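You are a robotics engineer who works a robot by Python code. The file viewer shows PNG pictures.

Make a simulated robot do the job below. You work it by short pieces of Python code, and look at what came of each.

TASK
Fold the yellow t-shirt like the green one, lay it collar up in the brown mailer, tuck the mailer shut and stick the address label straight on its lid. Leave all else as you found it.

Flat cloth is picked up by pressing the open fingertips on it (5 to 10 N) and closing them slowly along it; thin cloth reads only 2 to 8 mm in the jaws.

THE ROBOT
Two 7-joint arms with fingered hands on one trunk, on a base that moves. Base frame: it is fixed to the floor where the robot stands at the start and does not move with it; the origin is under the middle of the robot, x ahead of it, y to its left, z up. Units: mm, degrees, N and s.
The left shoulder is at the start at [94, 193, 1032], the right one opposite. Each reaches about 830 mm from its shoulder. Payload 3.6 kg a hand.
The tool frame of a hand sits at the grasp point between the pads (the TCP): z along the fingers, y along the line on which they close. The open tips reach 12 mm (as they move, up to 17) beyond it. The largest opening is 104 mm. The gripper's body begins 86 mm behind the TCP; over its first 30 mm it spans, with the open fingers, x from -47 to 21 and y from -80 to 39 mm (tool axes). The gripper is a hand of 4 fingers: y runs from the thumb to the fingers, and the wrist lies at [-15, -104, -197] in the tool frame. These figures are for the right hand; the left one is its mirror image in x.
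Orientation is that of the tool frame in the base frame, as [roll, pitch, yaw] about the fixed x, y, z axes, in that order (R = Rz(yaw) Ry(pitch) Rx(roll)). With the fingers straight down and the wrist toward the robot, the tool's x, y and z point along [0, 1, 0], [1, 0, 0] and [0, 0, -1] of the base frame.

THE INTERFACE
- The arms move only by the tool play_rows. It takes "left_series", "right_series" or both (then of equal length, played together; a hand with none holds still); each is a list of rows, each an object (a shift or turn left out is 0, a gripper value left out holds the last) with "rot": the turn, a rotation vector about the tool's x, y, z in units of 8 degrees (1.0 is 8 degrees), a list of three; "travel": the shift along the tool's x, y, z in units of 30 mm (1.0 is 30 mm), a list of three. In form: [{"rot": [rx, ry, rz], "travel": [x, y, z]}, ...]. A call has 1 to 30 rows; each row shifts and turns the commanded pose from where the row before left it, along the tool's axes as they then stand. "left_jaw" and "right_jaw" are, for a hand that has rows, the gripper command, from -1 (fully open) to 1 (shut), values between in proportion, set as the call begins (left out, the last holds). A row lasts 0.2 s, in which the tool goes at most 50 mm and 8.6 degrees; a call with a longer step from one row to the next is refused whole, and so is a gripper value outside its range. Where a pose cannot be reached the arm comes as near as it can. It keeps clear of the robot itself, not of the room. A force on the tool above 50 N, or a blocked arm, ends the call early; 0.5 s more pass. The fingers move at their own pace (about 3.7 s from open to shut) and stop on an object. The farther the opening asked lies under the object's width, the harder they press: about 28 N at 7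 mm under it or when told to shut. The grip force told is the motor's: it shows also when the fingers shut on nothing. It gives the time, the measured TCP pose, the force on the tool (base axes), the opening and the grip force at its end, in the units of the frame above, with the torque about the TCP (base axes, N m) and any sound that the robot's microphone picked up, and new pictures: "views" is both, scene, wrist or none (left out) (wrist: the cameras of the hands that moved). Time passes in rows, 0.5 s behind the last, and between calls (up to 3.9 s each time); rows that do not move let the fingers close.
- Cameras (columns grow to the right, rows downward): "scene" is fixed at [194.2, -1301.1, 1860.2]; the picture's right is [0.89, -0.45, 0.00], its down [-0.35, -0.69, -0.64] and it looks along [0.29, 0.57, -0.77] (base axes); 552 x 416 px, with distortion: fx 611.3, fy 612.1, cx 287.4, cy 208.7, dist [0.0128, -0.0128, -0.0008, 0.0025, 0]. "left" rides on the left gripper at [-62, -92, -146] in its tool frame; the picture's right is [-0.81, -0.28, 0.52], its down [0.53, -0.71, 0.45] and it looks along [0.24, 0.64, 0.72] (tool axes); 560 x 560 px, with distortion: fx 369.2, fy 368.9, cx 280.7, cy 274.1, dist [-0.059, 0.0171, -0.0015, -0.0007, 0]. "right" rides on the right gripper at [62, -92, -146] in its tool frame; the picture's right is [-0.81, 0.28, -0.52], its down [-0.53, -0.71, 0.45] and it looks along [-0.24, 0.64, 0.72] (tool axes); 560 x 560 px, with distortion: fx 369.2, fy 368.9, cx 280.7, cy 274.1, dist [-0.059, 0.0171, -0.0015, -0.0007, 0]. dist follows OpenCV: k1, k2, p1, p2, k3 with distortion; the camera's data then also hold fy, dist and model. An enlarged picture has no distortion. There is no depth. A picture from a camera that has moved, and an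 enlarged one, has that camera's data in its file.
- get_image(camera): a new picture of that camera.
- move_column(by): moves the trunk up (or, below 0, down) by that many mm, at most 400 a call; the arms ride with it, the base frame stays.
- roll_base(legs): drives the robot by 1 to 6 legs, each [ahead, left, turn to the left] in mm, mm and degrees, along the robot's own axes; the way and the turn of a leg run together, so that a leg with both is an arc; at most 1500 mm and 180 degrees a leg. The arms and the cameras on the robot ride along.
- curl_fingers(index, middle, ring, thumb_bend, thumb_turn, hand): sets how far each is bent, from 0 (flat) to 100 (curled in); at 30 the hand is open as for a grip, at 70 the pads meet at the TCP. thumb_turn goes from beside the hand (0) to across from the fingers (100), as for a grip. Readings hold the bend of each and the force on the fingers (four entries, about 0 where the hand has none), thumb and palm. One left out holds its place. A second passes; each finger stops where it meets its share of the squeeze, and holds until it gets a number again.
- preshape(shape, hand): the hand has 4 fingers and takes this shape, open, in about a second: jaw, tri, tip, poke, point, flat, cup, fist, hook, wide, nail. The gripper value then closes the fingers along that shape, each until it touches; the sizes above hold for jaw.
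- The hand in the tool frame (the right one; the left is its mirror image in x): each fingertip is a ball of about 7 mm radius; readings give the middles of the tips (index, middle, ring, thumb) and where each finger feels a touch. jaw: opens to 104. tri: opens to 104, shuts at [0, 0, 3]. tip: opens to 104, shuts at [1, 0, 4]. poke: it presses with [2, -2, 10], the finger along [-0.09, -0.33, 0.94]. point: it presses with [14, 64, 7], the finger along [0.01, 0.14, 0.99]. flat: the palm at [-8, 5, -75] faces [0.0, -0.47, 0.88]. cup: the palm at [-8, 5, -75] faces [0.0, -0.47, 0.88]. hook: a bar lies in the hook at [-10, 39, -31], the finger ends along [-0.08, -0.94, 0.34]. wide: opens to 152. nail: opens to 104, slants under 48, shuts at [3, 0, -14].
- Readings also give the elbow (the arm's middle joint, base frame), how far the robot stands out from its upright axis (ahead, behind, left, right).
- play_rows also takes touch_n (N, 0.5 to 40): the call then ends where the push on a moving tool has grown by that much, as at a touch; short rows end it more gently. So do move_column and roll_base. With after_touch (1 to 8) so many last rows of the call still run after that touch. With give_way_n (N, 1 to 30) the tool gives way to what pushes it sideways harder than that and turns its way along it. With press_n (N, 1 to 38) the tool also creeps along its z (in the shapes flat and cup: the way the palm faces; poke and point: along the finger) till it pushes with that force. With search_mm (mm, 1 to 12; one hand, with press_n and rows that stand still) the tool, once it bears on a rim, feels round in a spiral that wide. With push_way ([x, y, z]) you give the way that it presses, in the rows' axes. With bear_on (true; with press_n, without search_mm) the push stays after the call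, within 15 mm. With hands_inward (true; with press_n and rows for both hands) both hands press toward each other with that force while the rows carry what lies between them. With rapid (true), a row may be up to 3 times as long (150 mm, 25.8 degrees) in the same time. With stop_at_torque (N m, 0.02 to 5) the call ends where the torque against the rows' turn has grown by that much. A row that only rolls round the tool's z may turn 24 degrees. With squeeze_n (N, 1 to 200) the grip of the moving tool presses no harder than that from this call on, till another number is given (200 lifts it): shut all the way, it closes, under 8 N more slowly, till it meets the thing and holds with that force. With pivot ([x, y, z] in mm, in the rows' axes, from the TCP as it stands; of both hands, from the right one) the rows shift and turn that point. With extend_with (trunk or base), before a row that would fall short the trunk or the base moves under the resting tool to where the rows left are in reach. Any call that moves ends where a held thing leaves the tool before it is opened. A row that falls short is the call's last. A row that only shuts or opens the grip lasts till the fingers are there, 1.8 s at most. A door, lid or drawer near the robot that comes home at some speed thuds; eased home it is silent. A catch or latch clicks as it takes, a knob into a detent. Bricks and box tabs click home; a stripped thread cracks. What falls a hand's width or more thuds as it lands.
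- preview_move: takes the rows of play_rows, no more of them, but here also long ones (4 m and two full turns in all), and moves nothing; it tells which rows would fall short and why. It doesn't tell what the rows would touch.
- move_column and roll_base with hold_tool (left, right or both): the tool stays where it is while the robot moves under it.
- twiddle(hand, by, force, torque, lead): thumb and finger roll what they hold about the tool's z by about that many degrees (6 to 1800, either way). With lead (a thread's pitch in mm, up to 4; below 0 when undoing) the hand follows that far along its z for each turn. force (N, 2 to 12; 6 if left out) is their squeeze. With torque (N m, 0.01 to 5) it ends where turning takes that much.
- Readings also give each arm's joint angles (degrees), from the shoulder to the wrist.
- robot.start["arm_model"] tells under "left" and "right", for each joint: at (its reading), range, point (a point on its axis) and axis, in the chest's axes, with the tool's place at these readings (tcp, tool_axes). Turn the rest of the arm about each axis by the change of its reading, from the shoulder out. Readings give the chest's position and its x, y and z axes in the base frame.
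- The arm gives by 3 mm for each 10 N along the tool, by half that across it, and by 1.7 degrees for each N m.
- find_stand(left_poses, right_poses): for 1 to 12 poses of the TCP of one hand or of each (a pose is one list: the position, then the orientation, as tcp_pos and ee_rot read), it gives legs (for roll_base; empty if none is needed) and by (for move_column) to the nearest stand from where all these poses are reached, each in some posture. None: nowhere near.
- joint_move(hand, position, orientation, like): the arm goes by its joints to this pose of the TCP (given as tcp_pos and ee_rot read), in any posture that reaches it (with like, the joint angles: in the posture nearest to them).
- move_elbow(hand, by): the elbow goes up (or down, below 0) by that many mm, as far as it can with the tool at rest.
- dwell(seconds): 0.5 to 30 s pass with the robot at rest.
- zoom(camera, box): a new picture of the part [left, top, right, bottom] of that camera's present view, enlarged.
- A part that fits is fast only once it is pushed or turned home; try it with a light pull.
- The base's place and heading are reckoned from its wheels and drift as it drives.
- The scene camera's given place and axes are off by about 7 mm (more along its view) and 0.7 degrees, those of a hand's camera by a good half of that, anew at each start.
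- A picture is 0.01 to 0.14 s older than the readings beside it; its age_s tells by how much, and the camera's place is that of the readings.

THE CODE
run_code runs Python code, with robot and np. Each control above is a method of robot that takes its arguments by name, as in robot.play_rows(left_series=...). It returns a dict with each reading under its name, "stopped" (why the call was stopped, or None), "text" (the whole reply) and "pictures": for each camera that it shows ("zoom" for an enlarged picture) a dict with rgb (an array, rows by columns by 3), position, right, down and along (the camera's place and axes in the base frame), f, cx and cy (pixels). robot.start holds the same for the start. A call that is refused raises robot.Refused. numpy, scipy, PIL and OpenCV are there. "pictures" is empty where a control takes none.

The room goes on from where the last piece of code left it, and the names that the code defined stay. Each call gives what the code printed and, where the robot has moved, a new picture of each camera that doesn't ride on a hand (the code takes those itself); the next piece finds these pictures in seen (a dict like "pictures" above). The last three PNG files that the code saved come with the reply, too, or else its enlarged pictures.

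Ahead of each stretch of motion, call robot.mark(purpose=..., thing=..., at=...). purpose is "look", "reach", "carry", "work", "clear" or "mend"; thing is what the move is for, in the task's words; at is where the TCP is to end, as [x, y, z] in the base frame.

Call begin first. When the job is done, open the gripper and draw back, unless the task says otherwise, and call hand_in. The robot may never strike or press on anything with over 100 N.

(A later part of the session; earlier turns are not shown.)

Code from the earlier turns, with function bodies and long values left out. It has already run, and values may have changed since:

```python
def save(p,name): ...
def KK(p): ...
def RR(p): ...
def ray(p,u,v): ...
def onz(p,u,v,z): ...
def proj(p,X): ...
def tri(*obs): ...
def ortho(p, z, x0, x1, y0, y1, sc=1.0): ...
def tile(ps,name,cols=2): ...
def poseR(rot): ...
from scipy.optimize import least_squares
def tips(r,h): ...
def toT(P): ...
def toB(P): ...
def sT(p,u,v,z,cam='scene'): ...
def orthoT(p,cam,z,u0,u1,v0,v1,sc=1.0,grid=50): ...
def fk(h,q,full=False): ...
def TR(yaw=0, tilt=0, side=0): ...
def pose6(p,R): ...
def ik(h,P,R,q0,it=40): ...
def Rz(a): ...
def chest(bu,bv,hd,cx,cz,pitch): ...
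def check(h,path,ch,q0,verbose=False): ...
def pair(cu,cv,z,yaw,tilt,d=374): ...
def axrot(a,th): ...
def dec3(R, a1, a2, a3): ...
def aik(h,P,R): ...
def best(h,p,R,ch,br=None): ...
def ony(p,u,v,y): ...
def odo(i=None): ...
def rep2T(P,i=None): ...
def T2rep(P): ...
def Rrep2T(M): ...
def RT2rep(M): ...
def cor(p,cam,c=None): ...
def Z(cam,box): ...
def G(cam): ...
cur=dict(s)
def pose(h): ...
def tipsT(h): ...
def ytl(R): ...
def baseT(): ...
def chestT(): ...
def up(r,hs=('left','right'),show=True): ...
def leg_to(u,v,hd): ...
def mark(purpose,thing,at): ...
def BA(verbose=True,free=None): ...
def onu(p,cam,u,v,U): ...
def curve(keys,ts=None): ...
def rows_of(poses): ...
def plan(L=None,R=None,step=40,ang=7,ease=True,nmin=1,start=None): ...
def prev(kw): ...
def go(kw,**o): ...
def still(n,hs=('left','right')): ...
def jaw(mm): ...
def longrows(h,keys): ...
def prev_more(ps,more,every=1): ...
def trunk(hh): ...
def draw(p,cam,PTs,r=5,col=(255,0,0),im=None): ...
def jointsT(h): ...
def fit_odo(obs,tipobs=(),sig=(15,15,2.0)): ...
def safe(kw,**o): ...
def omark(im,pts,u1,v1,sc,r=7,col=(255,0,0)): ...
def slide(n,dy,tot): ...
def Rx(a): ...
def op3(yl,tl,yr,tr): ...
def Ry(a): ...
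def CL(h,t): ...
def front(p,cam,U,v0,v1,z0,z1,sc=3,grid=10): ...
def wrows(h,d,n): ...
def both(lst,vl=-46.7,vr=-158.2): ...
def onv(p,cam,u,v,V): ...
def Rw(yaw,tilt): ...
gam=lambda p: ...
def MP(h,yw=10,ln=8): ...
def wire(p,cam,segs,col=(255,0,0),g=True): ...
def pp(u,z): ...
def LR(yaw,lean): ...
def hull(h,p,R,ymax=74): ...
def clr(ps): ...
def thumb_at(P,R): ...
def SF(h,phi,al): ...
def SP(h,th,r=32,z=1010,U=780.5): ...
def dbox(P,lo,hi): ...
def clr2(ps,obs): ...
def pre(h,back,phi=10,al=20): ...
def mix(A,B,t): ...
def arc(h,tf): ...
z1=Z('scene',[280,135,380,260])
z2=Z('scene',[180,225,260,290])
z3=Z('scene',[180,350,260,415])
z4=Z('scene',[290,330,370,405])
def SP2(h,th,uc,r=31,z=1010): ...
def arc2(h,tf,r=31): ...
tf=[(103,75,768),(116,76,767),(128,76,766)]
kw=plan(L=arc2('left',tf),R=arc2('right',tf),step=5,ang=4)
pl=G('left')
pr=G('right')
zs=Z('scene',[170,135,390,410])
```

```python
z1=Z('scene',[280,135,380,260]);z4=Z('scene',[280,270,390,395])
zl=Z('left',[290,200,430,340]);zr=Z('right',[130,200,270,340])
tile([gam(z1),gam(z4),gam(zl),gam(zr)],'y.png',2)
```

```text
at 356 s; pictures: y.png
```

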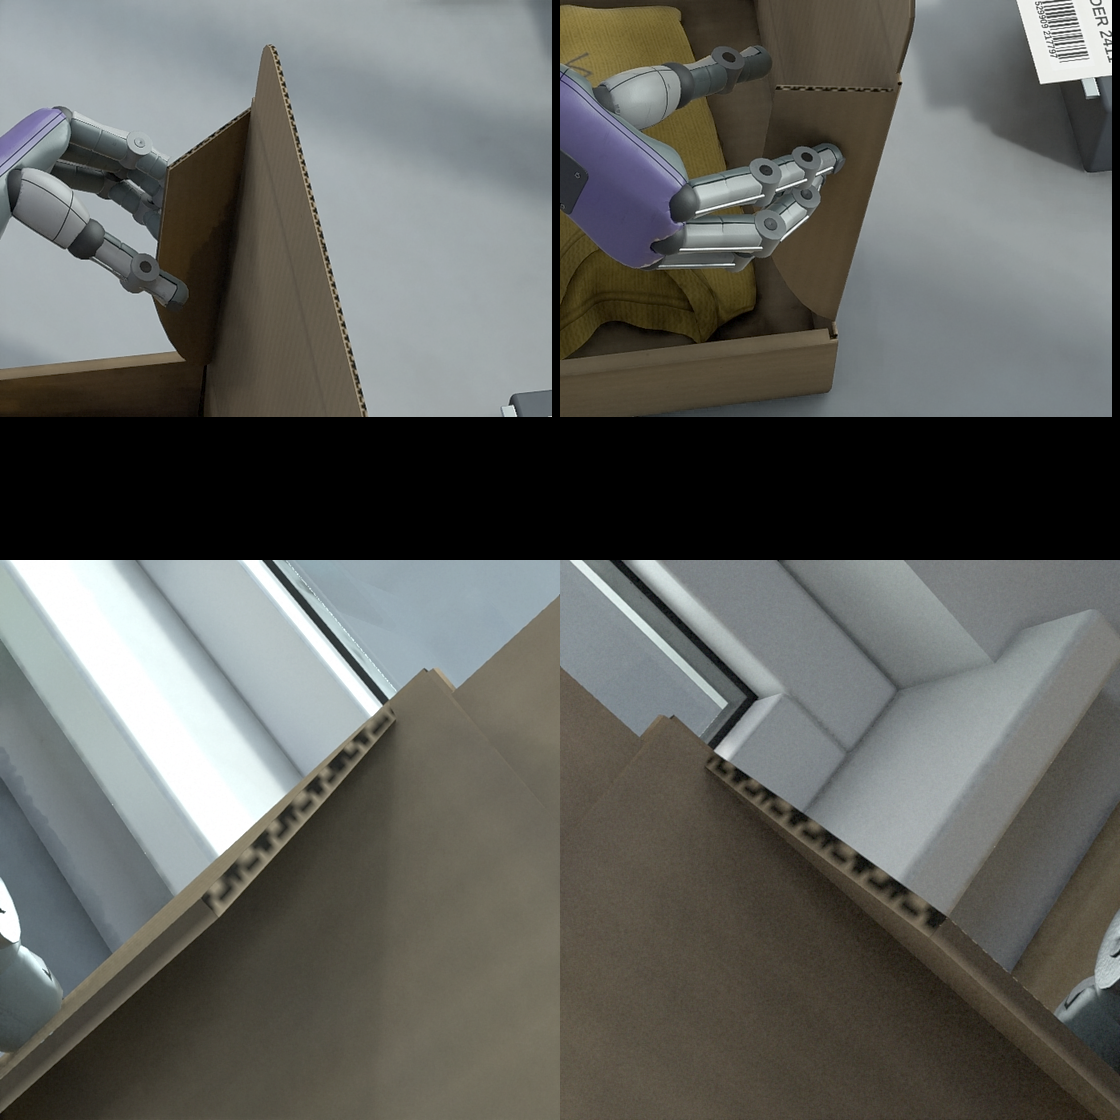

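```python
for k,A,a,b,S,cam in [('Lcorner',zl,(210,345),(169,168),z1,'left'),('Lroot',zl,(393,155),(249,111),z1,'left'),('Rcorner',zr,(380,359),(217,88),z4,'right'),('Rroot',zr,(153,201),(332,90),z4,'right')]:
    X,e=tri((cor(A,cam),*a),(cor(S,'scene'),*b));print(k,toT(X).round(),np.round(e,1))
print(sT(z4,272,391,780),sT(z1,204,353,845))
```

```text
Lcorner [ 734. -426. 1055.] [0. 0.]
Lroot [ 780. -405. 1071.] [0.3 0.3]
Rcorner [ 731. -660. 1057.] [0.2 0.2]
Rroot [ 781. -676. 1072.] [0.1 0.1]
[ 768.3 -687.4  780. ] [ 763.5 -393.7  845. ]
at 356 s; pictures: none, as the robot has not moved
```

```python
kw=plan(L=[([741,-432,1010],SF('left',72,20))],R=[([741,-648,1010],SF('right',72,20))],step=3.5,ang=4);print(clr(plan.last))
r=safe(kw)
print(tipsT('left'),tipsT('right'))
pl=G('left'); pr=G('right')
z1=Z('scene',[280,135,380,260]);z4=Z('scene',[280,270,390,395])
tile([gam(z1),gam(z4),gam(pl),gam(pr)],'y.png',2)
```

```text
(772, 29)
t 358.1 stopped: None {}
  * ['left_touch: [[-6.7, 15.3, 12.1], -, -, -]', 'right_touch: [[8.6, 13.4, 11.1], [-6.9, 12.2, 14.6], -, -]', "left joints allow a turn about the tool's z of: [210.0, -80.0]", "right joints allow a turn about the tool's z of: [80.0, -210.0]"]
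  left [ 741.4 -433.9 1009.2] ytl [ 71.9  -0.1 -69.8] F [-0.8  4.7 -0.8] open 55.4 grip 1.0 ff [2.5, 0.1, 0.0, 0.1, 0.1, 0.0] q [ 57.  15. -38. 120. -32. -90. 127.] elb [ 380. -287.  900.]
  right [ 741.4 -646.9 1009.5] ytl [-71.8  -0.1  69.9] F [ 0.4 -3.7 -1.2] open 55.1 grip 1.8 ff [2.0, 0.8, 0.0, 0.0, 0.1, 0.1] q [ 61.  18. -43. 120. -30. -93. 131.] elb [ 395. -815.  912.]
[[ 756.  -418.7 1011.8]
 [ 744.5 -426.2  997.5]
 [ 735.  -421.7  984.6]
 [ 727.5 -481.9 1001.9]] [[ 754.6 -660.  1015.3]
 [ 749.2 -659.3  995.9]
 [ 734.3 -658.7  984.5]
 [ 725.9 -597.2 1003.4]]
at 359 s; pictures: scene, y.png
```

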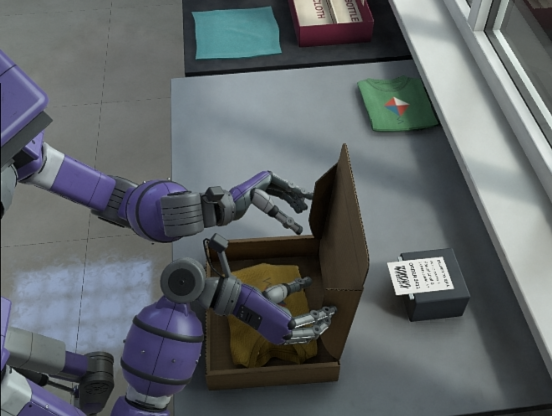

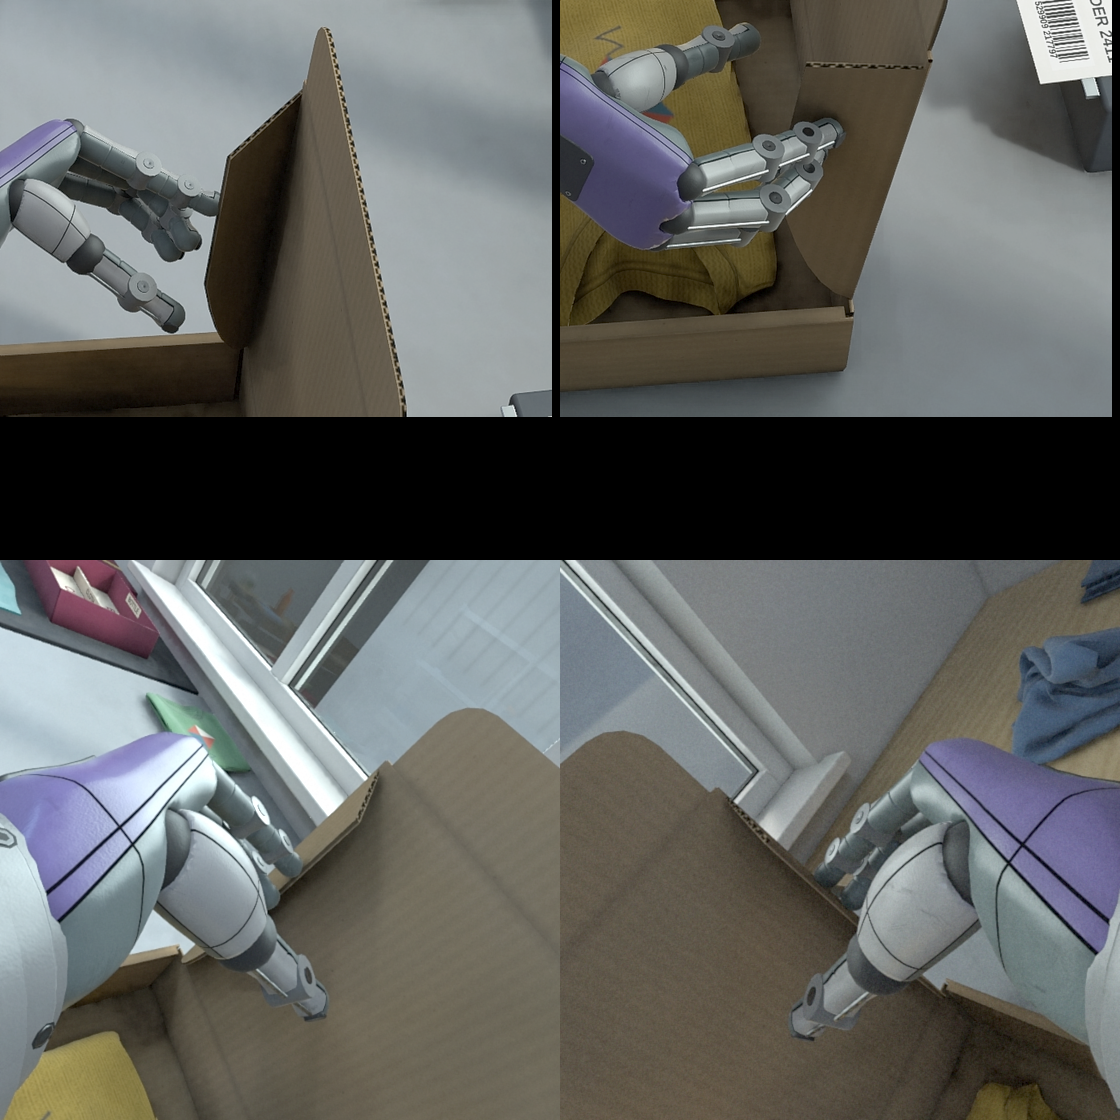

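```python
for k,A,a,b,S,cam in [('Lcorner',pl,(360,258),(229,157),z1,'left'),('Lroot',pl,(380,210),(303,90),z1,'left'),('Rcorner',pr,(210,280),(246,65),z4,'right'),('Rroot',pr,(168,241),(364,66),z4,'right')]:
    X,e=tri((cor(A,cam),*a),(cor(S,'scene'),*b));print(k,toT(X).round(),np.round(e,1))
print(sT(z4,285,369,780),sT(z1,243,335,845))
kw=plan(L=[([739,-405,1010],SF('left',70,20)),([730,-385,1010],SF('left',68,20))],R=[([739,-668,1010],SF('right',70,20)),([728,-688,1010],SF('right',68,20))],step=6,ang=4)
r=safe(kw)
pl=G('left'); pr=G('right')
z1=Z('scene',[280,135,380,260]);z4=Z('scene',[280,270,390,395])
tile([gam(z1),gam(z4),gam(pl),gam(pr)],'y.png',2)
```

```text
Lcorner [ 767. -424. 1057.] [0.1 0.1]
Lroot [ 812. -394. 1071.] [0.4 0.4]
Rcorner [ 747. -649. 1058.] [0. 0.]
Rroot [ 797. -666. 1070.] [1.1 1.1]
[ 777.8 -675.5  780. ] [ 789.9 -382.8  845. ]
t 361.2 stopped: None {}
  * ["left joints allow a turn about the tool's z of: [160.0, -70.0]", "right joints allow a turn about the tool's z of: [70.0, -160.0]"]
  left [ 731.3 -388.7 1010.1] ytl [ 67.2  -0.1 -69.7] F [-0.5  1.6 -1.4] open 59.4 grip 0.1 ff [0.0, 0.1, 0.0, 0.0, 0.1, 0.1] q [ 53.  25. -31. 127. -21. -84. 125.] elb [ 355. -231.  904.]
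  right [ 728.9 -685.6 1009.3] ytl [-67.4  -0.   69.9] F [ 0.9 -0.8 -1.6] open 53.1 grip 0.2 ff [0.1, 0.1, 0.0, 0.1, 0.0, 0.1] q [ 56.  28. -37. 127. -21. -88. 131.] elb [ 369. -866.  916.]
at 361 s; pictures: scene, y.png
```

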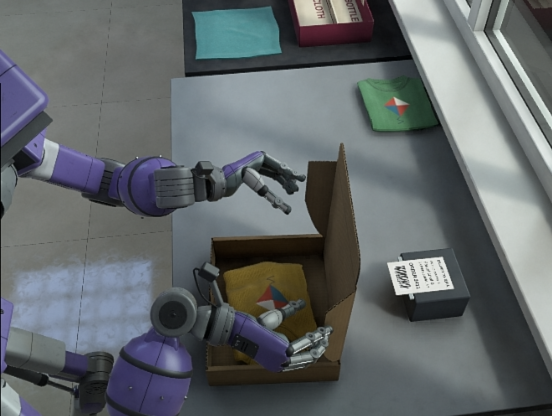

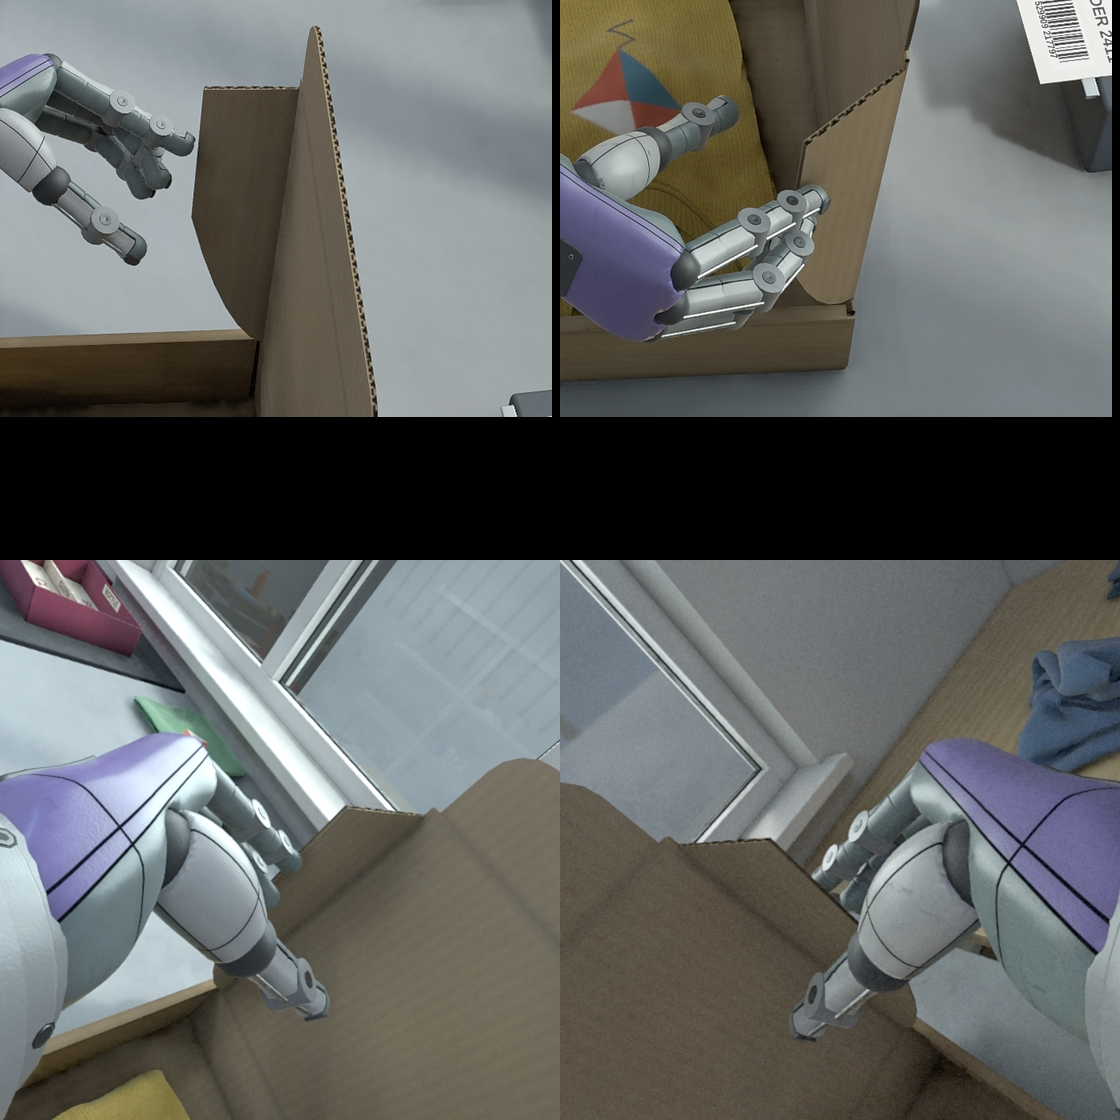

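```python
for k,A,a,b,S,cam in [('Lcorner',pl,(346,247),(204,88),z1,'left'),('Lroot',pl,(425,256),(299,88),z1,'left'),('Rcorner',pr,(211,279),(245,143),z4,'right'),('Rroot',pr,(121,283),(345,62),z4,'right')]:
    X,e=tri((cor(A,cam),*a),(cor(S,'scene'),*b));print(k,toT(X).round(),np.round(e,1))
z2=Z('scene',[190,215,270,280]);z3=Z('scene',[190,340,270,405])
tile([gam(z2),gam(z3)],'z.png',2)
print(sT(z4,286,369,780),sT(z1,256,330,845),tipsT('right'))
```

```text
Lcorner [ 762. -369. 1054.] [0. 0.]
Lroot [ 810. -392. 1072.] [0.1 0.1]
Rcorner [ 739. -689. 1056.] [0.5 0.5]
Rroot [ 788. -666. 1074.] [2.4 2.4]
[ 778.4 -675.6  780. ] [ 798.6 -379.9  845. ] [[ 743.  -694.2 1014.4]
 [ 737.7 -697.4  995.8]
 [ 722.8 -698.   984.4]
 [ 709.2 -637.8 1002.7]]
at 361 s; pictures: z.png
```

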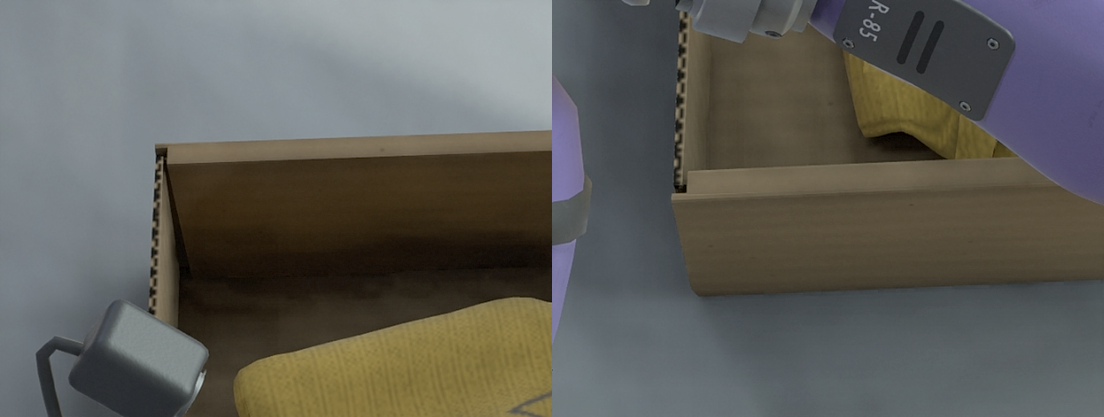

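```python
FL=sT(z2,156,146,845);FR=sT(z3,120,195,845);BL=sT(z1,256,330,845);BR=sT(z4,286,369,780);print(FL,FR,BL,BR)
def fitbox(pts):
    # pts: dict of outer corners
    M={'FL':(-238,148.5),'FR':(-238,-148.5),'BL':(1,148.5),'BR':(1,-148.5)}
    A=np.array([M[k] for k in pts]);B=np.array([pts[k][:2] for k in pts])
    def f(x): return (A@Rz(x[2])[:2,:2].T+x[:2]-B).ravel()
    o=least_squares(f,[780,-540,0]);print('box',o.x.round(1),'res',o.fun.round(1));return o.x
BX=fitbox(dict(FL=FL,FR=FR,BL=BL,BR=BR))
def b2t(P): return np.array(P,float)@Rz(BX[2]).T+[BX[0],BX[1],0]
def t2b(P): return (np.array(P,float)-[BX[0],BX[1],0])@Rz(BX[2])
def lidpt(s,w,d,lam,zh=843):
    l=np.radians(lam);return b2t([-s*np.cos(l)-d*np.sin(l),w,zh+s*np.sin(l)-d*np.cos(l)])
def boxwire(lam,thL,thR,thF,L=234):
    S=[]
    c=[(-238,148.5),(1,148.5),(1,-148.5),(-238,-148.5)]
    for i in range(4): S.append((b2t([*c[i],845]),b2t([*c[(i+1)%4],845])))
    q=[lidpt(0,137,0,lam),lidpt(L,137,0,lam),lidpt(L,-137,0,lam),lidpt(0,-137,0,lam)]
    S+=[(q[0],q[1]),(q[1],q[2]),(q[2],q[3])]
    for sg,th in((1,thL),(-1,thR)):
        t=np.radians(th);o=[lidpt(s,sg*(137+d*np.cos(t)),d*np.sin(t),lam) for s,d in((7,7),(27,27),(57,43),(97,55),(211,55),(229,0))]
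        S+=list(zip(o[:-1],o[1:]))
    t=np.radians(thF);o=[lidpt(L+d*np.cos(t),w,d*np.sin(t),lam) for w,d in((137,0),(137,35),(116,57),(-116,57),(-137,35),(-137,0))]
    S+=list(zip(o[:-1],o[1:]));return S
zs=Z('scene',[170,135,390,410])
W=boxwire(93,68,61,0)
tile([wire(zs,'scene',W),wire(pl,'left',W),wire(pr,'right',W)],'w.png',3)
```

```text
[ 563.3 -359.9  845. ] [ 539.2 -655.7  845. ] [ 798.6 -379.9  845. ] [ 778.4 -675.6  780. ]
box [ 788.  -527.1   -4.5] res [-0.9 -0.5 -0.1 -0.8  2.   0.8 -1.   0.4]
at 361 s; pictures: w.png
```

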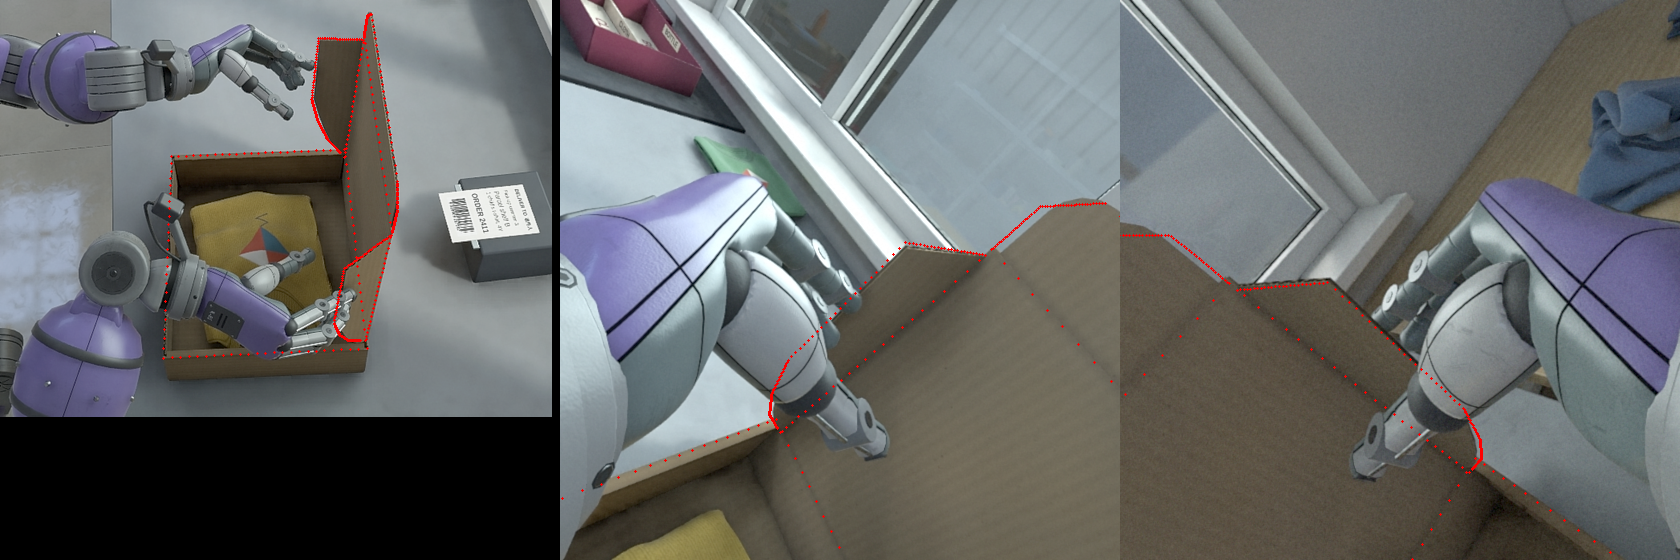

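```python
ch=chestT()
def FF(th,r=36,w=-20,lam=93,L=234):
    t=np.radians(th);return lidpt(L+r*np.cos(t),w,r*np.sin(t),lam)
def FR_(t): return TR(BX[2],t)
for t in (0,10,20,30,40): print(t,round(float(best('right',FF(0),FR_(t),ch,-1)[0])),round(float(best('right',FF(0)-FR_(t)[:,2]*55,FR_(t),ch,-1)[0])))
for th,t in ((30,35),(60,55),(90,72),(120,85)): print(th,t,FF(th).round(),best('right',FF(th),FR_(t),ch,-1))
KP=b2t([-113,2,803]);print(KP)
for y in (-60,-30,0,20): print(y,best('left',KP,Rx(-8)@TR(y,5),ch,-1))
```

```text
0 33 29
10 34 30
20 35 30
30 34 29
40 34 28
30 35 [ 782. -547. 1109.] (np.float64(32.92823079280487), array([ 137.1,   21.6, -101.7,  104. ,   32.4,  -82.1,   96.5]), array([ 505. , -822.7, 1245.6]))
60 55 [ 769. -546. 1096.] (np.float64(31.70821883193149), array([ 81.5,  13.7, -55.4, 112.3, -27.9, -83.2,  57.9]), array([ 472.5, -785.2,  983.1]))
90 72 [ 763. -545. 1079.] (np.float64(34.94012943043079), array([ 80.2,  19.5, -68.8, 109.1, -50. , -78.1,  77. ]), array([ 460.6, -813.2,  976.3]))
120 85 [ 767. -545. 1060.] (np.float64(41.637828709603696), array([ 75.1,  18.6, -70.5,  99. , -71.7, -73.3,  91.3]), array([ 443.6, -808.5,  953.7]))
[ 675.5 -516.2  803. ]
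-60 (np.float64(50.32072035035736), array([ 63.7,  29.4, -42.9,  93.7,  66.3, -56.6, -24.1]), array([ 392.3, -213.9,  938.8]))
-30 (np.float64(38.616006537454496), array([ 49.9,  17.2, -29.2, 105.4,  28.5, -67.7,   7.7]), array([ 346.3, -271.3,  884.6]))
0 (np.float64(35.947763682067205), array([ 61.5,  23.2, -51.7, 108.1,   9.9, -78.8,  58.9]), array([ 388.7, -248. ,  918.2]))
20 (np.float64(36.5771022401472), array([ 109.7,   22.9, -110.1,  104.3,   34.5,  -78.4,  119.9]), array([ 507. , -253.2, 1100.1]))
at 361 s; pictures: none, as the robot has not moved
```

```python
def lidobs(lam,thL,thR,thF,L=234):
    P=[]
    for s in np.linspace(0,L,24):
        for w in np.linspace(-137,137,28): P.append(lidpt(s,w,0,lam))
        dm=np.interp(s,[0,27,57,97,211,229,240],[0,27,43,55,55,0,0])
        for sg,th in((1,thL),(-1,thR)):
            t=np.radians(th)
            for d in np.linspace(0,dm,6): P.append(lidpt(s,sg*(137+d*np.cos(t)),d*np.sin(t),lam))
    t=np.radians(thF)
    for d in np.linspace(0,57,7):
        for w in np.linspace(-137,137,28): P.append(lidpt(L+d*np.cos(t),w,d*np.sin(t),lam))
    for zz in np.linspace(785,845,7):
        for x in np.linspace(-238,1,25):
            for w in(147,140,-140,-147): P.append(b2t([x,w,zz]))
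        for w in np.linspace(-148,148,30): P+=[b2t([-236,w,zz]),b2t([-1,w,zz])]
    return np.array(P)
def hull2(h,p,R,op):
    S,r_=hull(h,np.zeros(3),np.eye(3));S=S.copy();k=(104-op)/2
    for i in range(16):
        f=np.clip(1+S[i,2]/95,0,1);S[i,1]-=np.sign(S[i,1])*k*f
    return S@R.T+p,r_
def clr3(ps,O,op):
    out={}
    for h in ps:
        d=[]
        for a in ps[h]:
            A,ra=hull2(h,*a,op[h]);d.append((np.linalg.norm(A[:,None]-O[None],axis=2).min(1)-ra).min()-1.5)
        out[h]=np.round(d).astype(int).tolist()
    return out
RL0=pose('left')[1];RR0=pose('right')[1];RPAT=Rx(-8)@TR(-5,5);RF=FR_(12)
Lk=[([700,-400,1000],mix(RL0,RPAT,.12)),([672,-460,940],mix(RL0,RPAT,.6)),([672,-505,890],mix(RL0,RPAT,.9)),([675,-516,862],RPAT)]
Rk=[([690,-686,1030],mix(RR0,RF,.1)),([680,-640,1120],mix(RR0,RF,.55)),([735,-575,1180],mix(RR0,RF,.9)),(FF(0)-RF[:,2]*50,RF)]
kw=plan(L=Lk,R=Rk,step=34,ang=8);print(len(kw['left_series']),clr(plan.last),clr3(plan.last,lidobs(93,68,61,0),{'left':50,'right':50}))
prev_more(plan.last,{'left':[(KP,RPAT)]*5,'right':[(FF(0),RF)]+[(FF(th),FR_(t)) for th,t in ((30,35),(60,55),(90,72),(120,85))]})
```

```text
15 (858, 110) {'left': [3, 10, 26, 36, 46, 52, 57, 60, 63, 68, 74, 74, 71, 68, 65, 63], 'right': [19, 17, 26, 27, 29, 36, 43, 52, 63, 72, 66, 59, 52, 39, 29, 28]}
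preview 20 rows: right hand would fall short: row 20 (row 20: the arm would meet the other arm; short by 18.0 mm and 12.0 degrees; another posture of the arm reaches the last pose; with extend_with the robot looks for a place from which the rows are in reach)
left fingertips at the last pose, as now bent (base frame): [[503.0, -726.0, 798.0], [496.0, -704.0, 798.0], [504.0, -690.0, 801.0], [440.0, -687.0, 793.0]]
right fingertips at the last pose, as now bent (base frame): [[572.0, -763.0, 1073.0], [566.0, -781.0, 1073.0], [551.0, -792.0, 1068.0], [557.0, -772.0, 1007.0]]
at 361 s; pictures: scene
```

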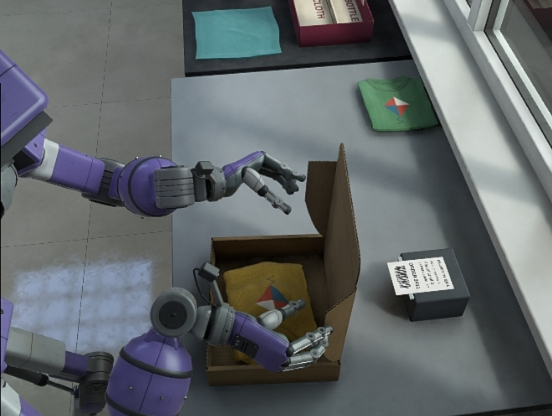

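```python
mark('reach','mailer front flap',FF(0))
r=safe(kw,left_jaw=jaw(24),right_jaw=jaw(46))
pl=G('left'); pr=G('right')
zs=Z('scene',[200,215,340,385]);zl=Z('left',[200,200,520,520])
W=boxwire(93,68,61,0)
tile([gam(zl),wire(pr,'right',W),gam(zs)],'w.png',3)
```

```text
t 364.8 stopped: None {}
  * ["left joints allow a turn about the tool's z of: [220.0, -50.0]", "right joints allow a turn about the tool's z of: [70.0, -100.0]"]
  left [ 675.6 -515.1  861.2] ytl [-4.5  5.7 -7.7] F [-0.1  0.3 -0.3] open 25.5 grip 0.3 ff [0.0, 0.1, 0.0, 0.1, 0.0, 0.0] q [ 74.  30. -58. 114.  22. -81.  62.] elb [ 426. -217.  968.]
  right [ 791.6 -546.4 1160.3] ytl [-4.6 11.6 -0.1] F [ 0.4  0.8 -0.3] open 46.4 grip 0.1 ff [0.0, 0.0, 0.1, 0.0, 0.0, 0.0] q [125.  13. -65.  78.  45. -95.  59.] elb [ 524. -776. 1202.]
at 365 s; pictures: scene, w.png
```

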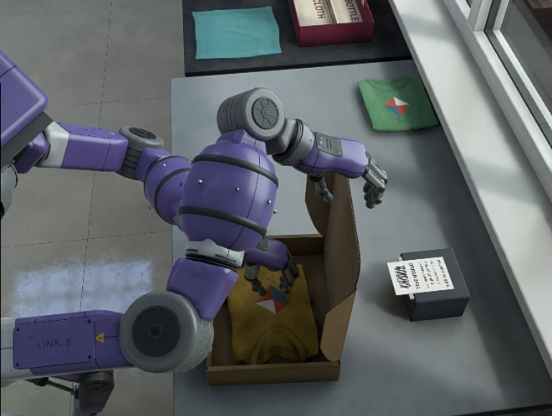

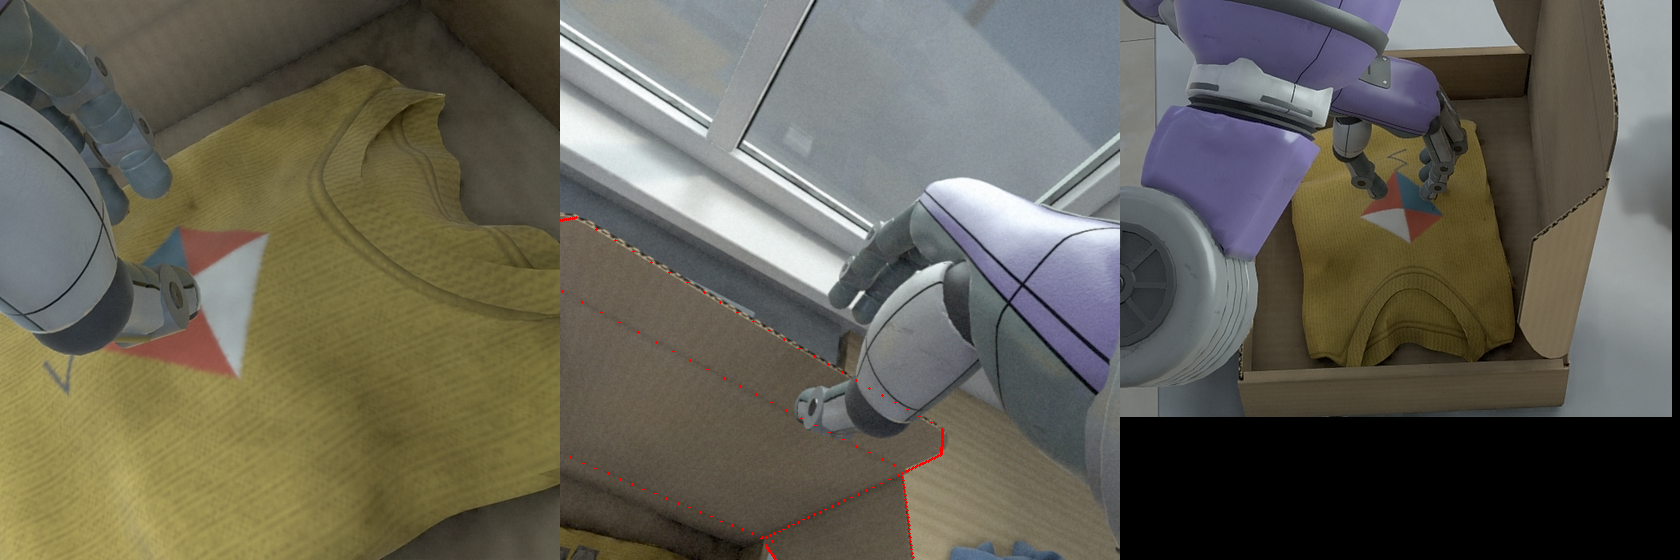

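```python
K={'top':((268,233),(290,243)),'near':((238,377),(241,214)),'far':((177,226),(323,213)),'tail':((67,394),(273,171)),'C':((196,277),(285,207)),'colrim':((345,262),(290,267))}
for k,(a,b) in K.items():
    X,e=tri((cor(zl,'left'),*a),(cor(zs,'scene'),*b));print(k,toT(X).round(),np.round(e,1))
print(tipsT('left'))
```

```text
top [ 677. -546.  824.] [0.3 0.3]
near [ 640. -515.  824.] [1.3 1.3]
far [ 707. -517.  815.] [1. 1.]
tail [ 674. -454.  798.] [4.9 4.9]
C [ 675. -517.  828.] [2. 2.]
colrim [ 670. -560.  804.] [6.5 6.5]
[[ 694.  -523.1  860.7]
 [ 696.1 -506.7  858.2]
 [ 697.9 -490.2  860.1]
 [ 656.  -513.9  856.6]]
at 365 s; pictures: none, as the robot has not moved
```

```python
mark('work','yellow t-shirt',[668,-528,803])
kw=plan(L=[([669,-527,835],RPAT),([668,-528,803],RPAT)],step=14,ang=8)
r=safe(kw,touch_n=6)
r=up(robot.play_rows(**still(6,('left',)),left_jaw=jaw(50),press_n=3),['left'])
pl=G('left')
zs=Z('scene',[200,215,340,385])
tile([gam(pl),gam(zs)],'w.png',2)
```

```text
t 368.2 stopped: stopped in row 6 (left hand): the force on the tool changed by as much as was asked; the commanded pose now lies on the row's line, as far along as the tool got {}
  * ["left joints allow a turn about the tool's z of: [210.0, -80.0]", "stopped in row 6 (left hand): the force on the tool changed by as much as was asked; the commanded pose now lies on the row's line, as far along as the tool got"]
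  left [ 667.9 -528.6  807.9] ytl [-4.2  5.9 -8. ] F [-0.5  0.8  3.3] open 23.8 grip 0.1 ff [0.0, 0.0, 0.0, 0.0, 0.0, 0.1] q [ 69.  28. -62. 110.  15. -75.  65.] elb [ 411. -226.  947.]
t 370.5 stopped: None {}
  * ['left_mean force: [0.5, 0.17, 1.94]', 'right_mean force: [0.51, 0.1, -0.44]', "left joints allow a turn about the tool's z of: [210.0, -80.0]"]
  left [ 668.8 -528.6  805.9] ytl [-4.2  5.9 -8.1] F [1.4 0.2 3.4] open 38.6 grip 1.3 ff [0.0, 0.0, 0.2, 0.0, 0.0, 0.0] q [ 69.  28. -62. 109.  15. -75.  65.] elb [ 411. -226.  946.]
at 371 s; pictures: scene, w.png
```

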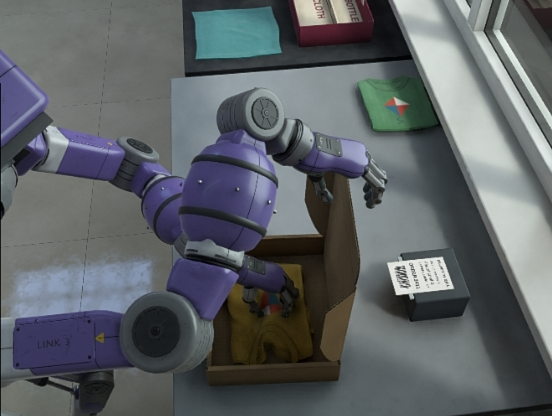

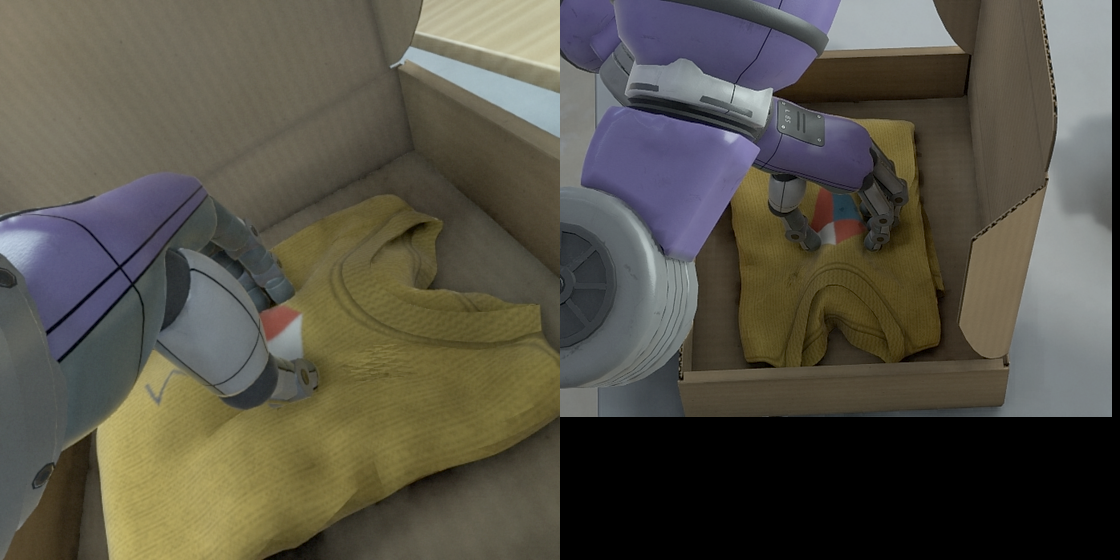

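```python
mark('reach','mailer front flap',FF(0))
RL0=pose('left')[1];RPK=SF('left',20,28)
Lk=[([668,-526,850],RL0),([664,-480,915],mix(RL0,RPK,.15)),([665,-385,975],mix(RL0,RPK,.55)),([705,-290,1020],RPK)]
p0,R0=pose('right');Rk=[(p0+(FF(0)-p0)*t,RF) for t in(.2,.45,.75,1)]
kw=plan(L=Lk,R=Rk,step=32,ang=8);print(len(kw['left_series']),clr(plan.last),clr3(plan.last,lidobs(93,68,61,0),{'left':50,'right':46}))
r=safe(kw,right_jaw=jaw(32))
zs=Z('scene',[200,215,340,385]);pr=G('right');pl=G('left')
tile([gam(pl),gam(pr),gam(zs)],'w.png',3)
a=orthoT(zs,'scene',795,530,810,-690,-360,2);tile([gam({'rgb':a})],'o.png',1)
print(tipsT('right'))
```

```text
12 (868, 130) {'left': [58, 62, 67, 72, 78, 65, 48, 42, 42, 46, 52, 66, 76], 'right': [27, 24, 21, 18, 16, 16, 16, 17, 18, 18, 19, 20, 20]}
t 374.7 stopped: None {}
  * ["left joints allow a turn about the tool's z of: [10.0, -150.0]", "right joints allow a turn about the tool's z of: [70.0, -100.0]"]
  left [ 704.7 -289.2 1018.8] ytl [ 20.2  -0.2 -62.2] F [ 0.5  2.3 -2.2] open 48.7 grip 0.1 ff [0.0, 0.0, 0.0, 0.0, 0.0, 0.0] q [ 46.  70. -14. 111.  81. -33.  64.] elb [ 275.  -60. 1055.]
  right [ 800.4 -548.2 1112.6] ytl [-4.6 12.1  0. ] F [ 0.3  0.1 -0.1] open 32.5 grip 0.0 ff [0.1, 0.0, 0.0, 0.0, 0.0, 0.1] q [120.  14. -67.  82.  41. -92.  61.] elb [ 526. -785. 1173.]
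[[ 824.2 -543.9 1113.3]
 [ 823.2 -560.5 1114.4]
 [ 822.1 -577.3 1117. ]
 [ 777.2 -546.5 1104.8]]
at 375 s; pictures: scene, w.png, o.png
```

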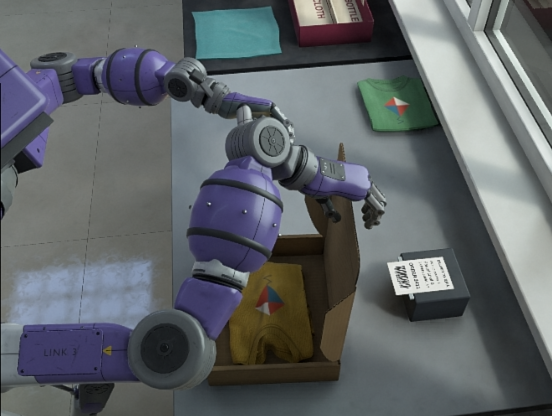

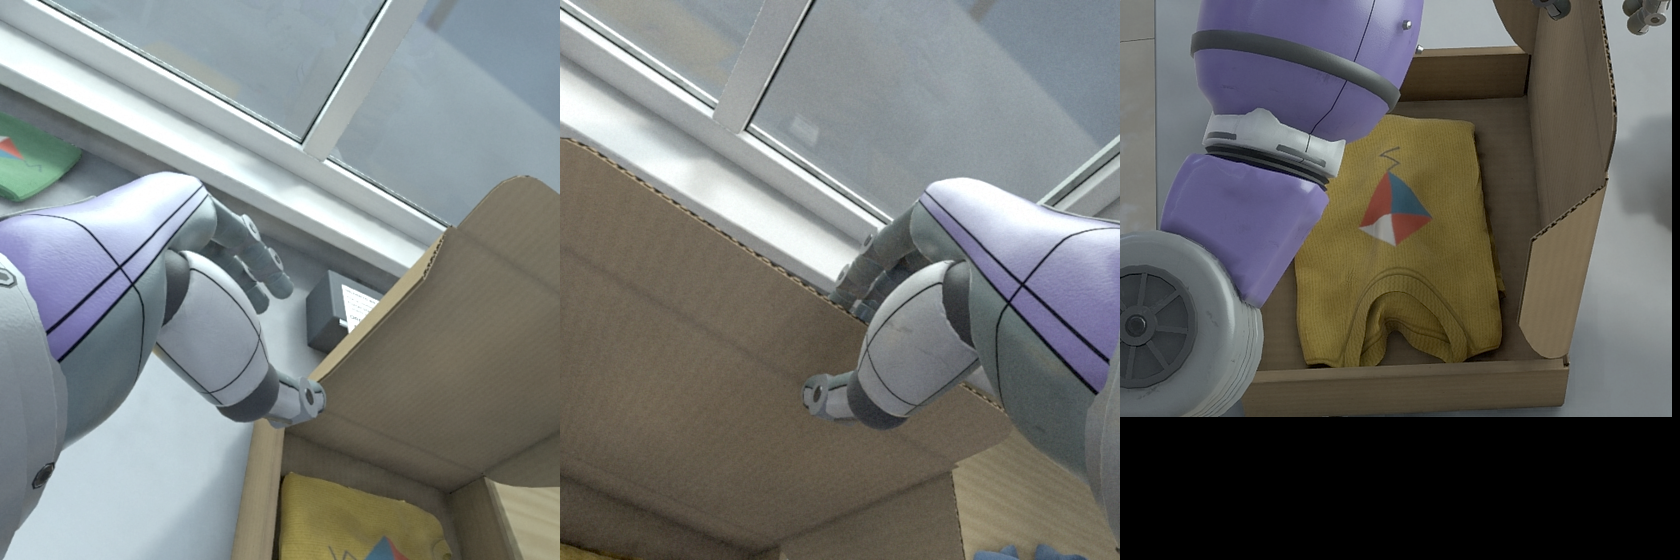

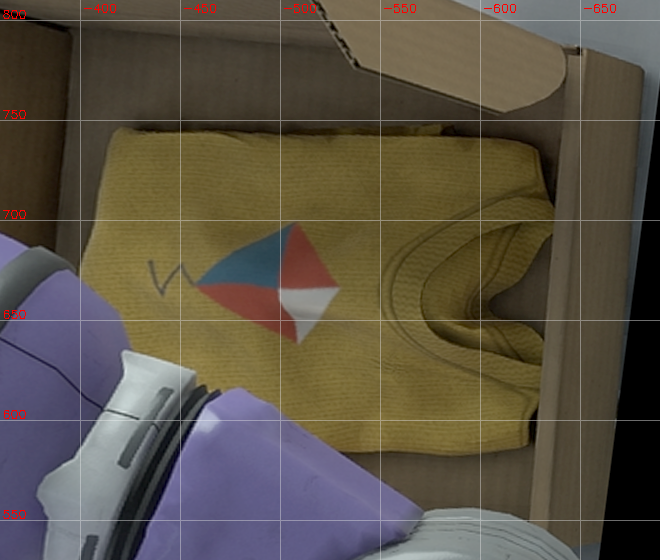

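```python
mark('work','mailer front flap',FF(90))
r=up(robot.curl_fingers(hand='right',index=76,middle=76,thumb_bend=76),['right'])
print(tipsT('right'))
kw=plan(R=[(FF(th,36,-20,lam),FR_(t)) for th,t,lam in ((15,17,92.5),(32,27,92),(50,42,91.5),(70,58,91))],step=9,ang=5)
r=safe(kw)
print(tipsT('right'),cur['right_torque'])
zs=Z('scene',[170,135,390,410]);pr=G('right');pl=G('left')
W=boxwire(91,68,61,60)
tile([wire(pl,'left',W),wire(pr,'right',W),wire(zs,'scene',W)],'w.png',3)
```

```text
t 376.0 stopped: None {}
  * ['left_mean force: [1.1, 2.1, -2.21]', 'right_mean force: [0.24, 0.02, 0.02]', 'right_touch: [[5.6, 3.6, -1.3], [-11.1, 5.4, -2.3], -, [2.0, 0.3, 3.1]]']
  right [ 800.1 -548.  1113.1] ytl [-4.5 12.1  0. ] F [0.1 0.4 0.5] open 0.6 grip 5.2 ff [3.0, 2.3, 0.0, 0.0, 5.6, 0.1] q [120.  14. -67.  82.  41. -92.  61.] elb [ 526. -785. 1173.]
[[ 809.3 -542.2 1114.7]
 [ 808.8 -559.2 1116.7]
 [ 821.8 -577.1 1117.5]
 [ 795.5 -545.9 1110.1]]
t 378.3 stopped: None {}
  * ['right_touch: [[9.2, 24.3, -21.3], [-12.1, 12.5, -3.4], -, [-0.6, 4.9, 1.8]]', "right joints allow a turn about the tool's z of: [90.0, -100.0]"]
  right [ 753.5 -543.3 1099.3] ytl [-4.9 58.3  0.8] F [-1.6  0.7 14.5] open 2.0 grip 12.3 ff [9.9, 5.6, 0.0, 0.0, 10.1, 0.1] q [110.  23. -89. 115. -14. -96.  89.] elb [ 512. -831. 1111.]
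[[ 765.2 -536.9 1112. ]
 [ 761.5 -556.4 1113.5]
 [ 764.8 -571.7 1119.5]
 [ 752.5 -543.9 1101.4]] [0.05, 0.01, -0.02]
at 378 s; pictures: scene, w.png
```

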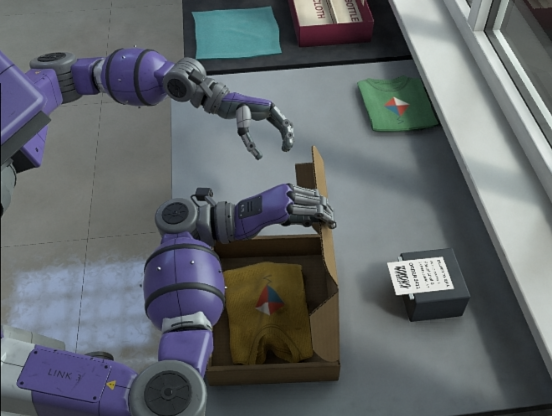

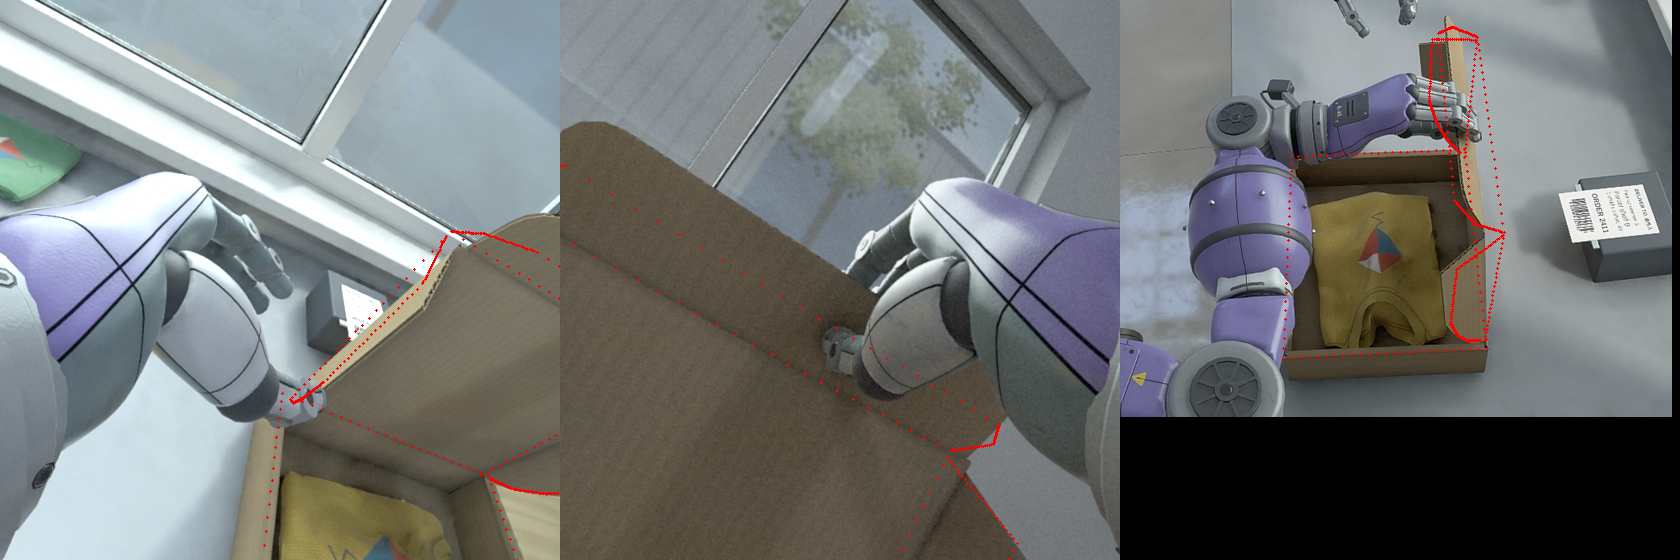

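```python
kw=plan(R=[([746,-543,1091],FR_(60)),([742,-542.5,1080],FR_(68)),([741,-542.5,1070],FR_(77))],step=5,ang=4)
r=safe(kw)
print(tipsT('right'),cur['right_torque'])
zs=Z('scene',[170,135,390,410]);pr=G('right');pl=G('left')
W=boxwire(86,68,61,75)
tile([wire(pl,'left',W),wire(pr,'right',W),wire(zs,'scene',W)],'w.png',3)
```

```text
t 380.3 stopped: None {}
  * ['right_touch: [[10.6, 26.8, -46.5], [-11.5, 11.5, -1.3], -, [0.9, 7.0, 0.4]]', "right joints allow a turn about the tool's z of: [140.0, -130.0]"]
  right [ 741.2 -543.2 1069.2] ytl [-3.9 77.1 -0.4] F [-2.7 -0.6 15. ] open 1.7 grip 8.9 ff [10.5, 5.4, 0.1, 0.0, 0.9, 0.1] q [ 105.   22. -102.  110.  -42. -100.   98.] elb [ 507. -823. 1077.]
[[ 748.3 -536.2 1084.7]
 [ 744.7 -556.2 1086. ]
 [ 745.3 -570.8 1092.9]
 [ 739.6 -542.6 1071.7]] [0.03, -0.08, 0.07]
at 380 s; pictures: scene, w.png
```

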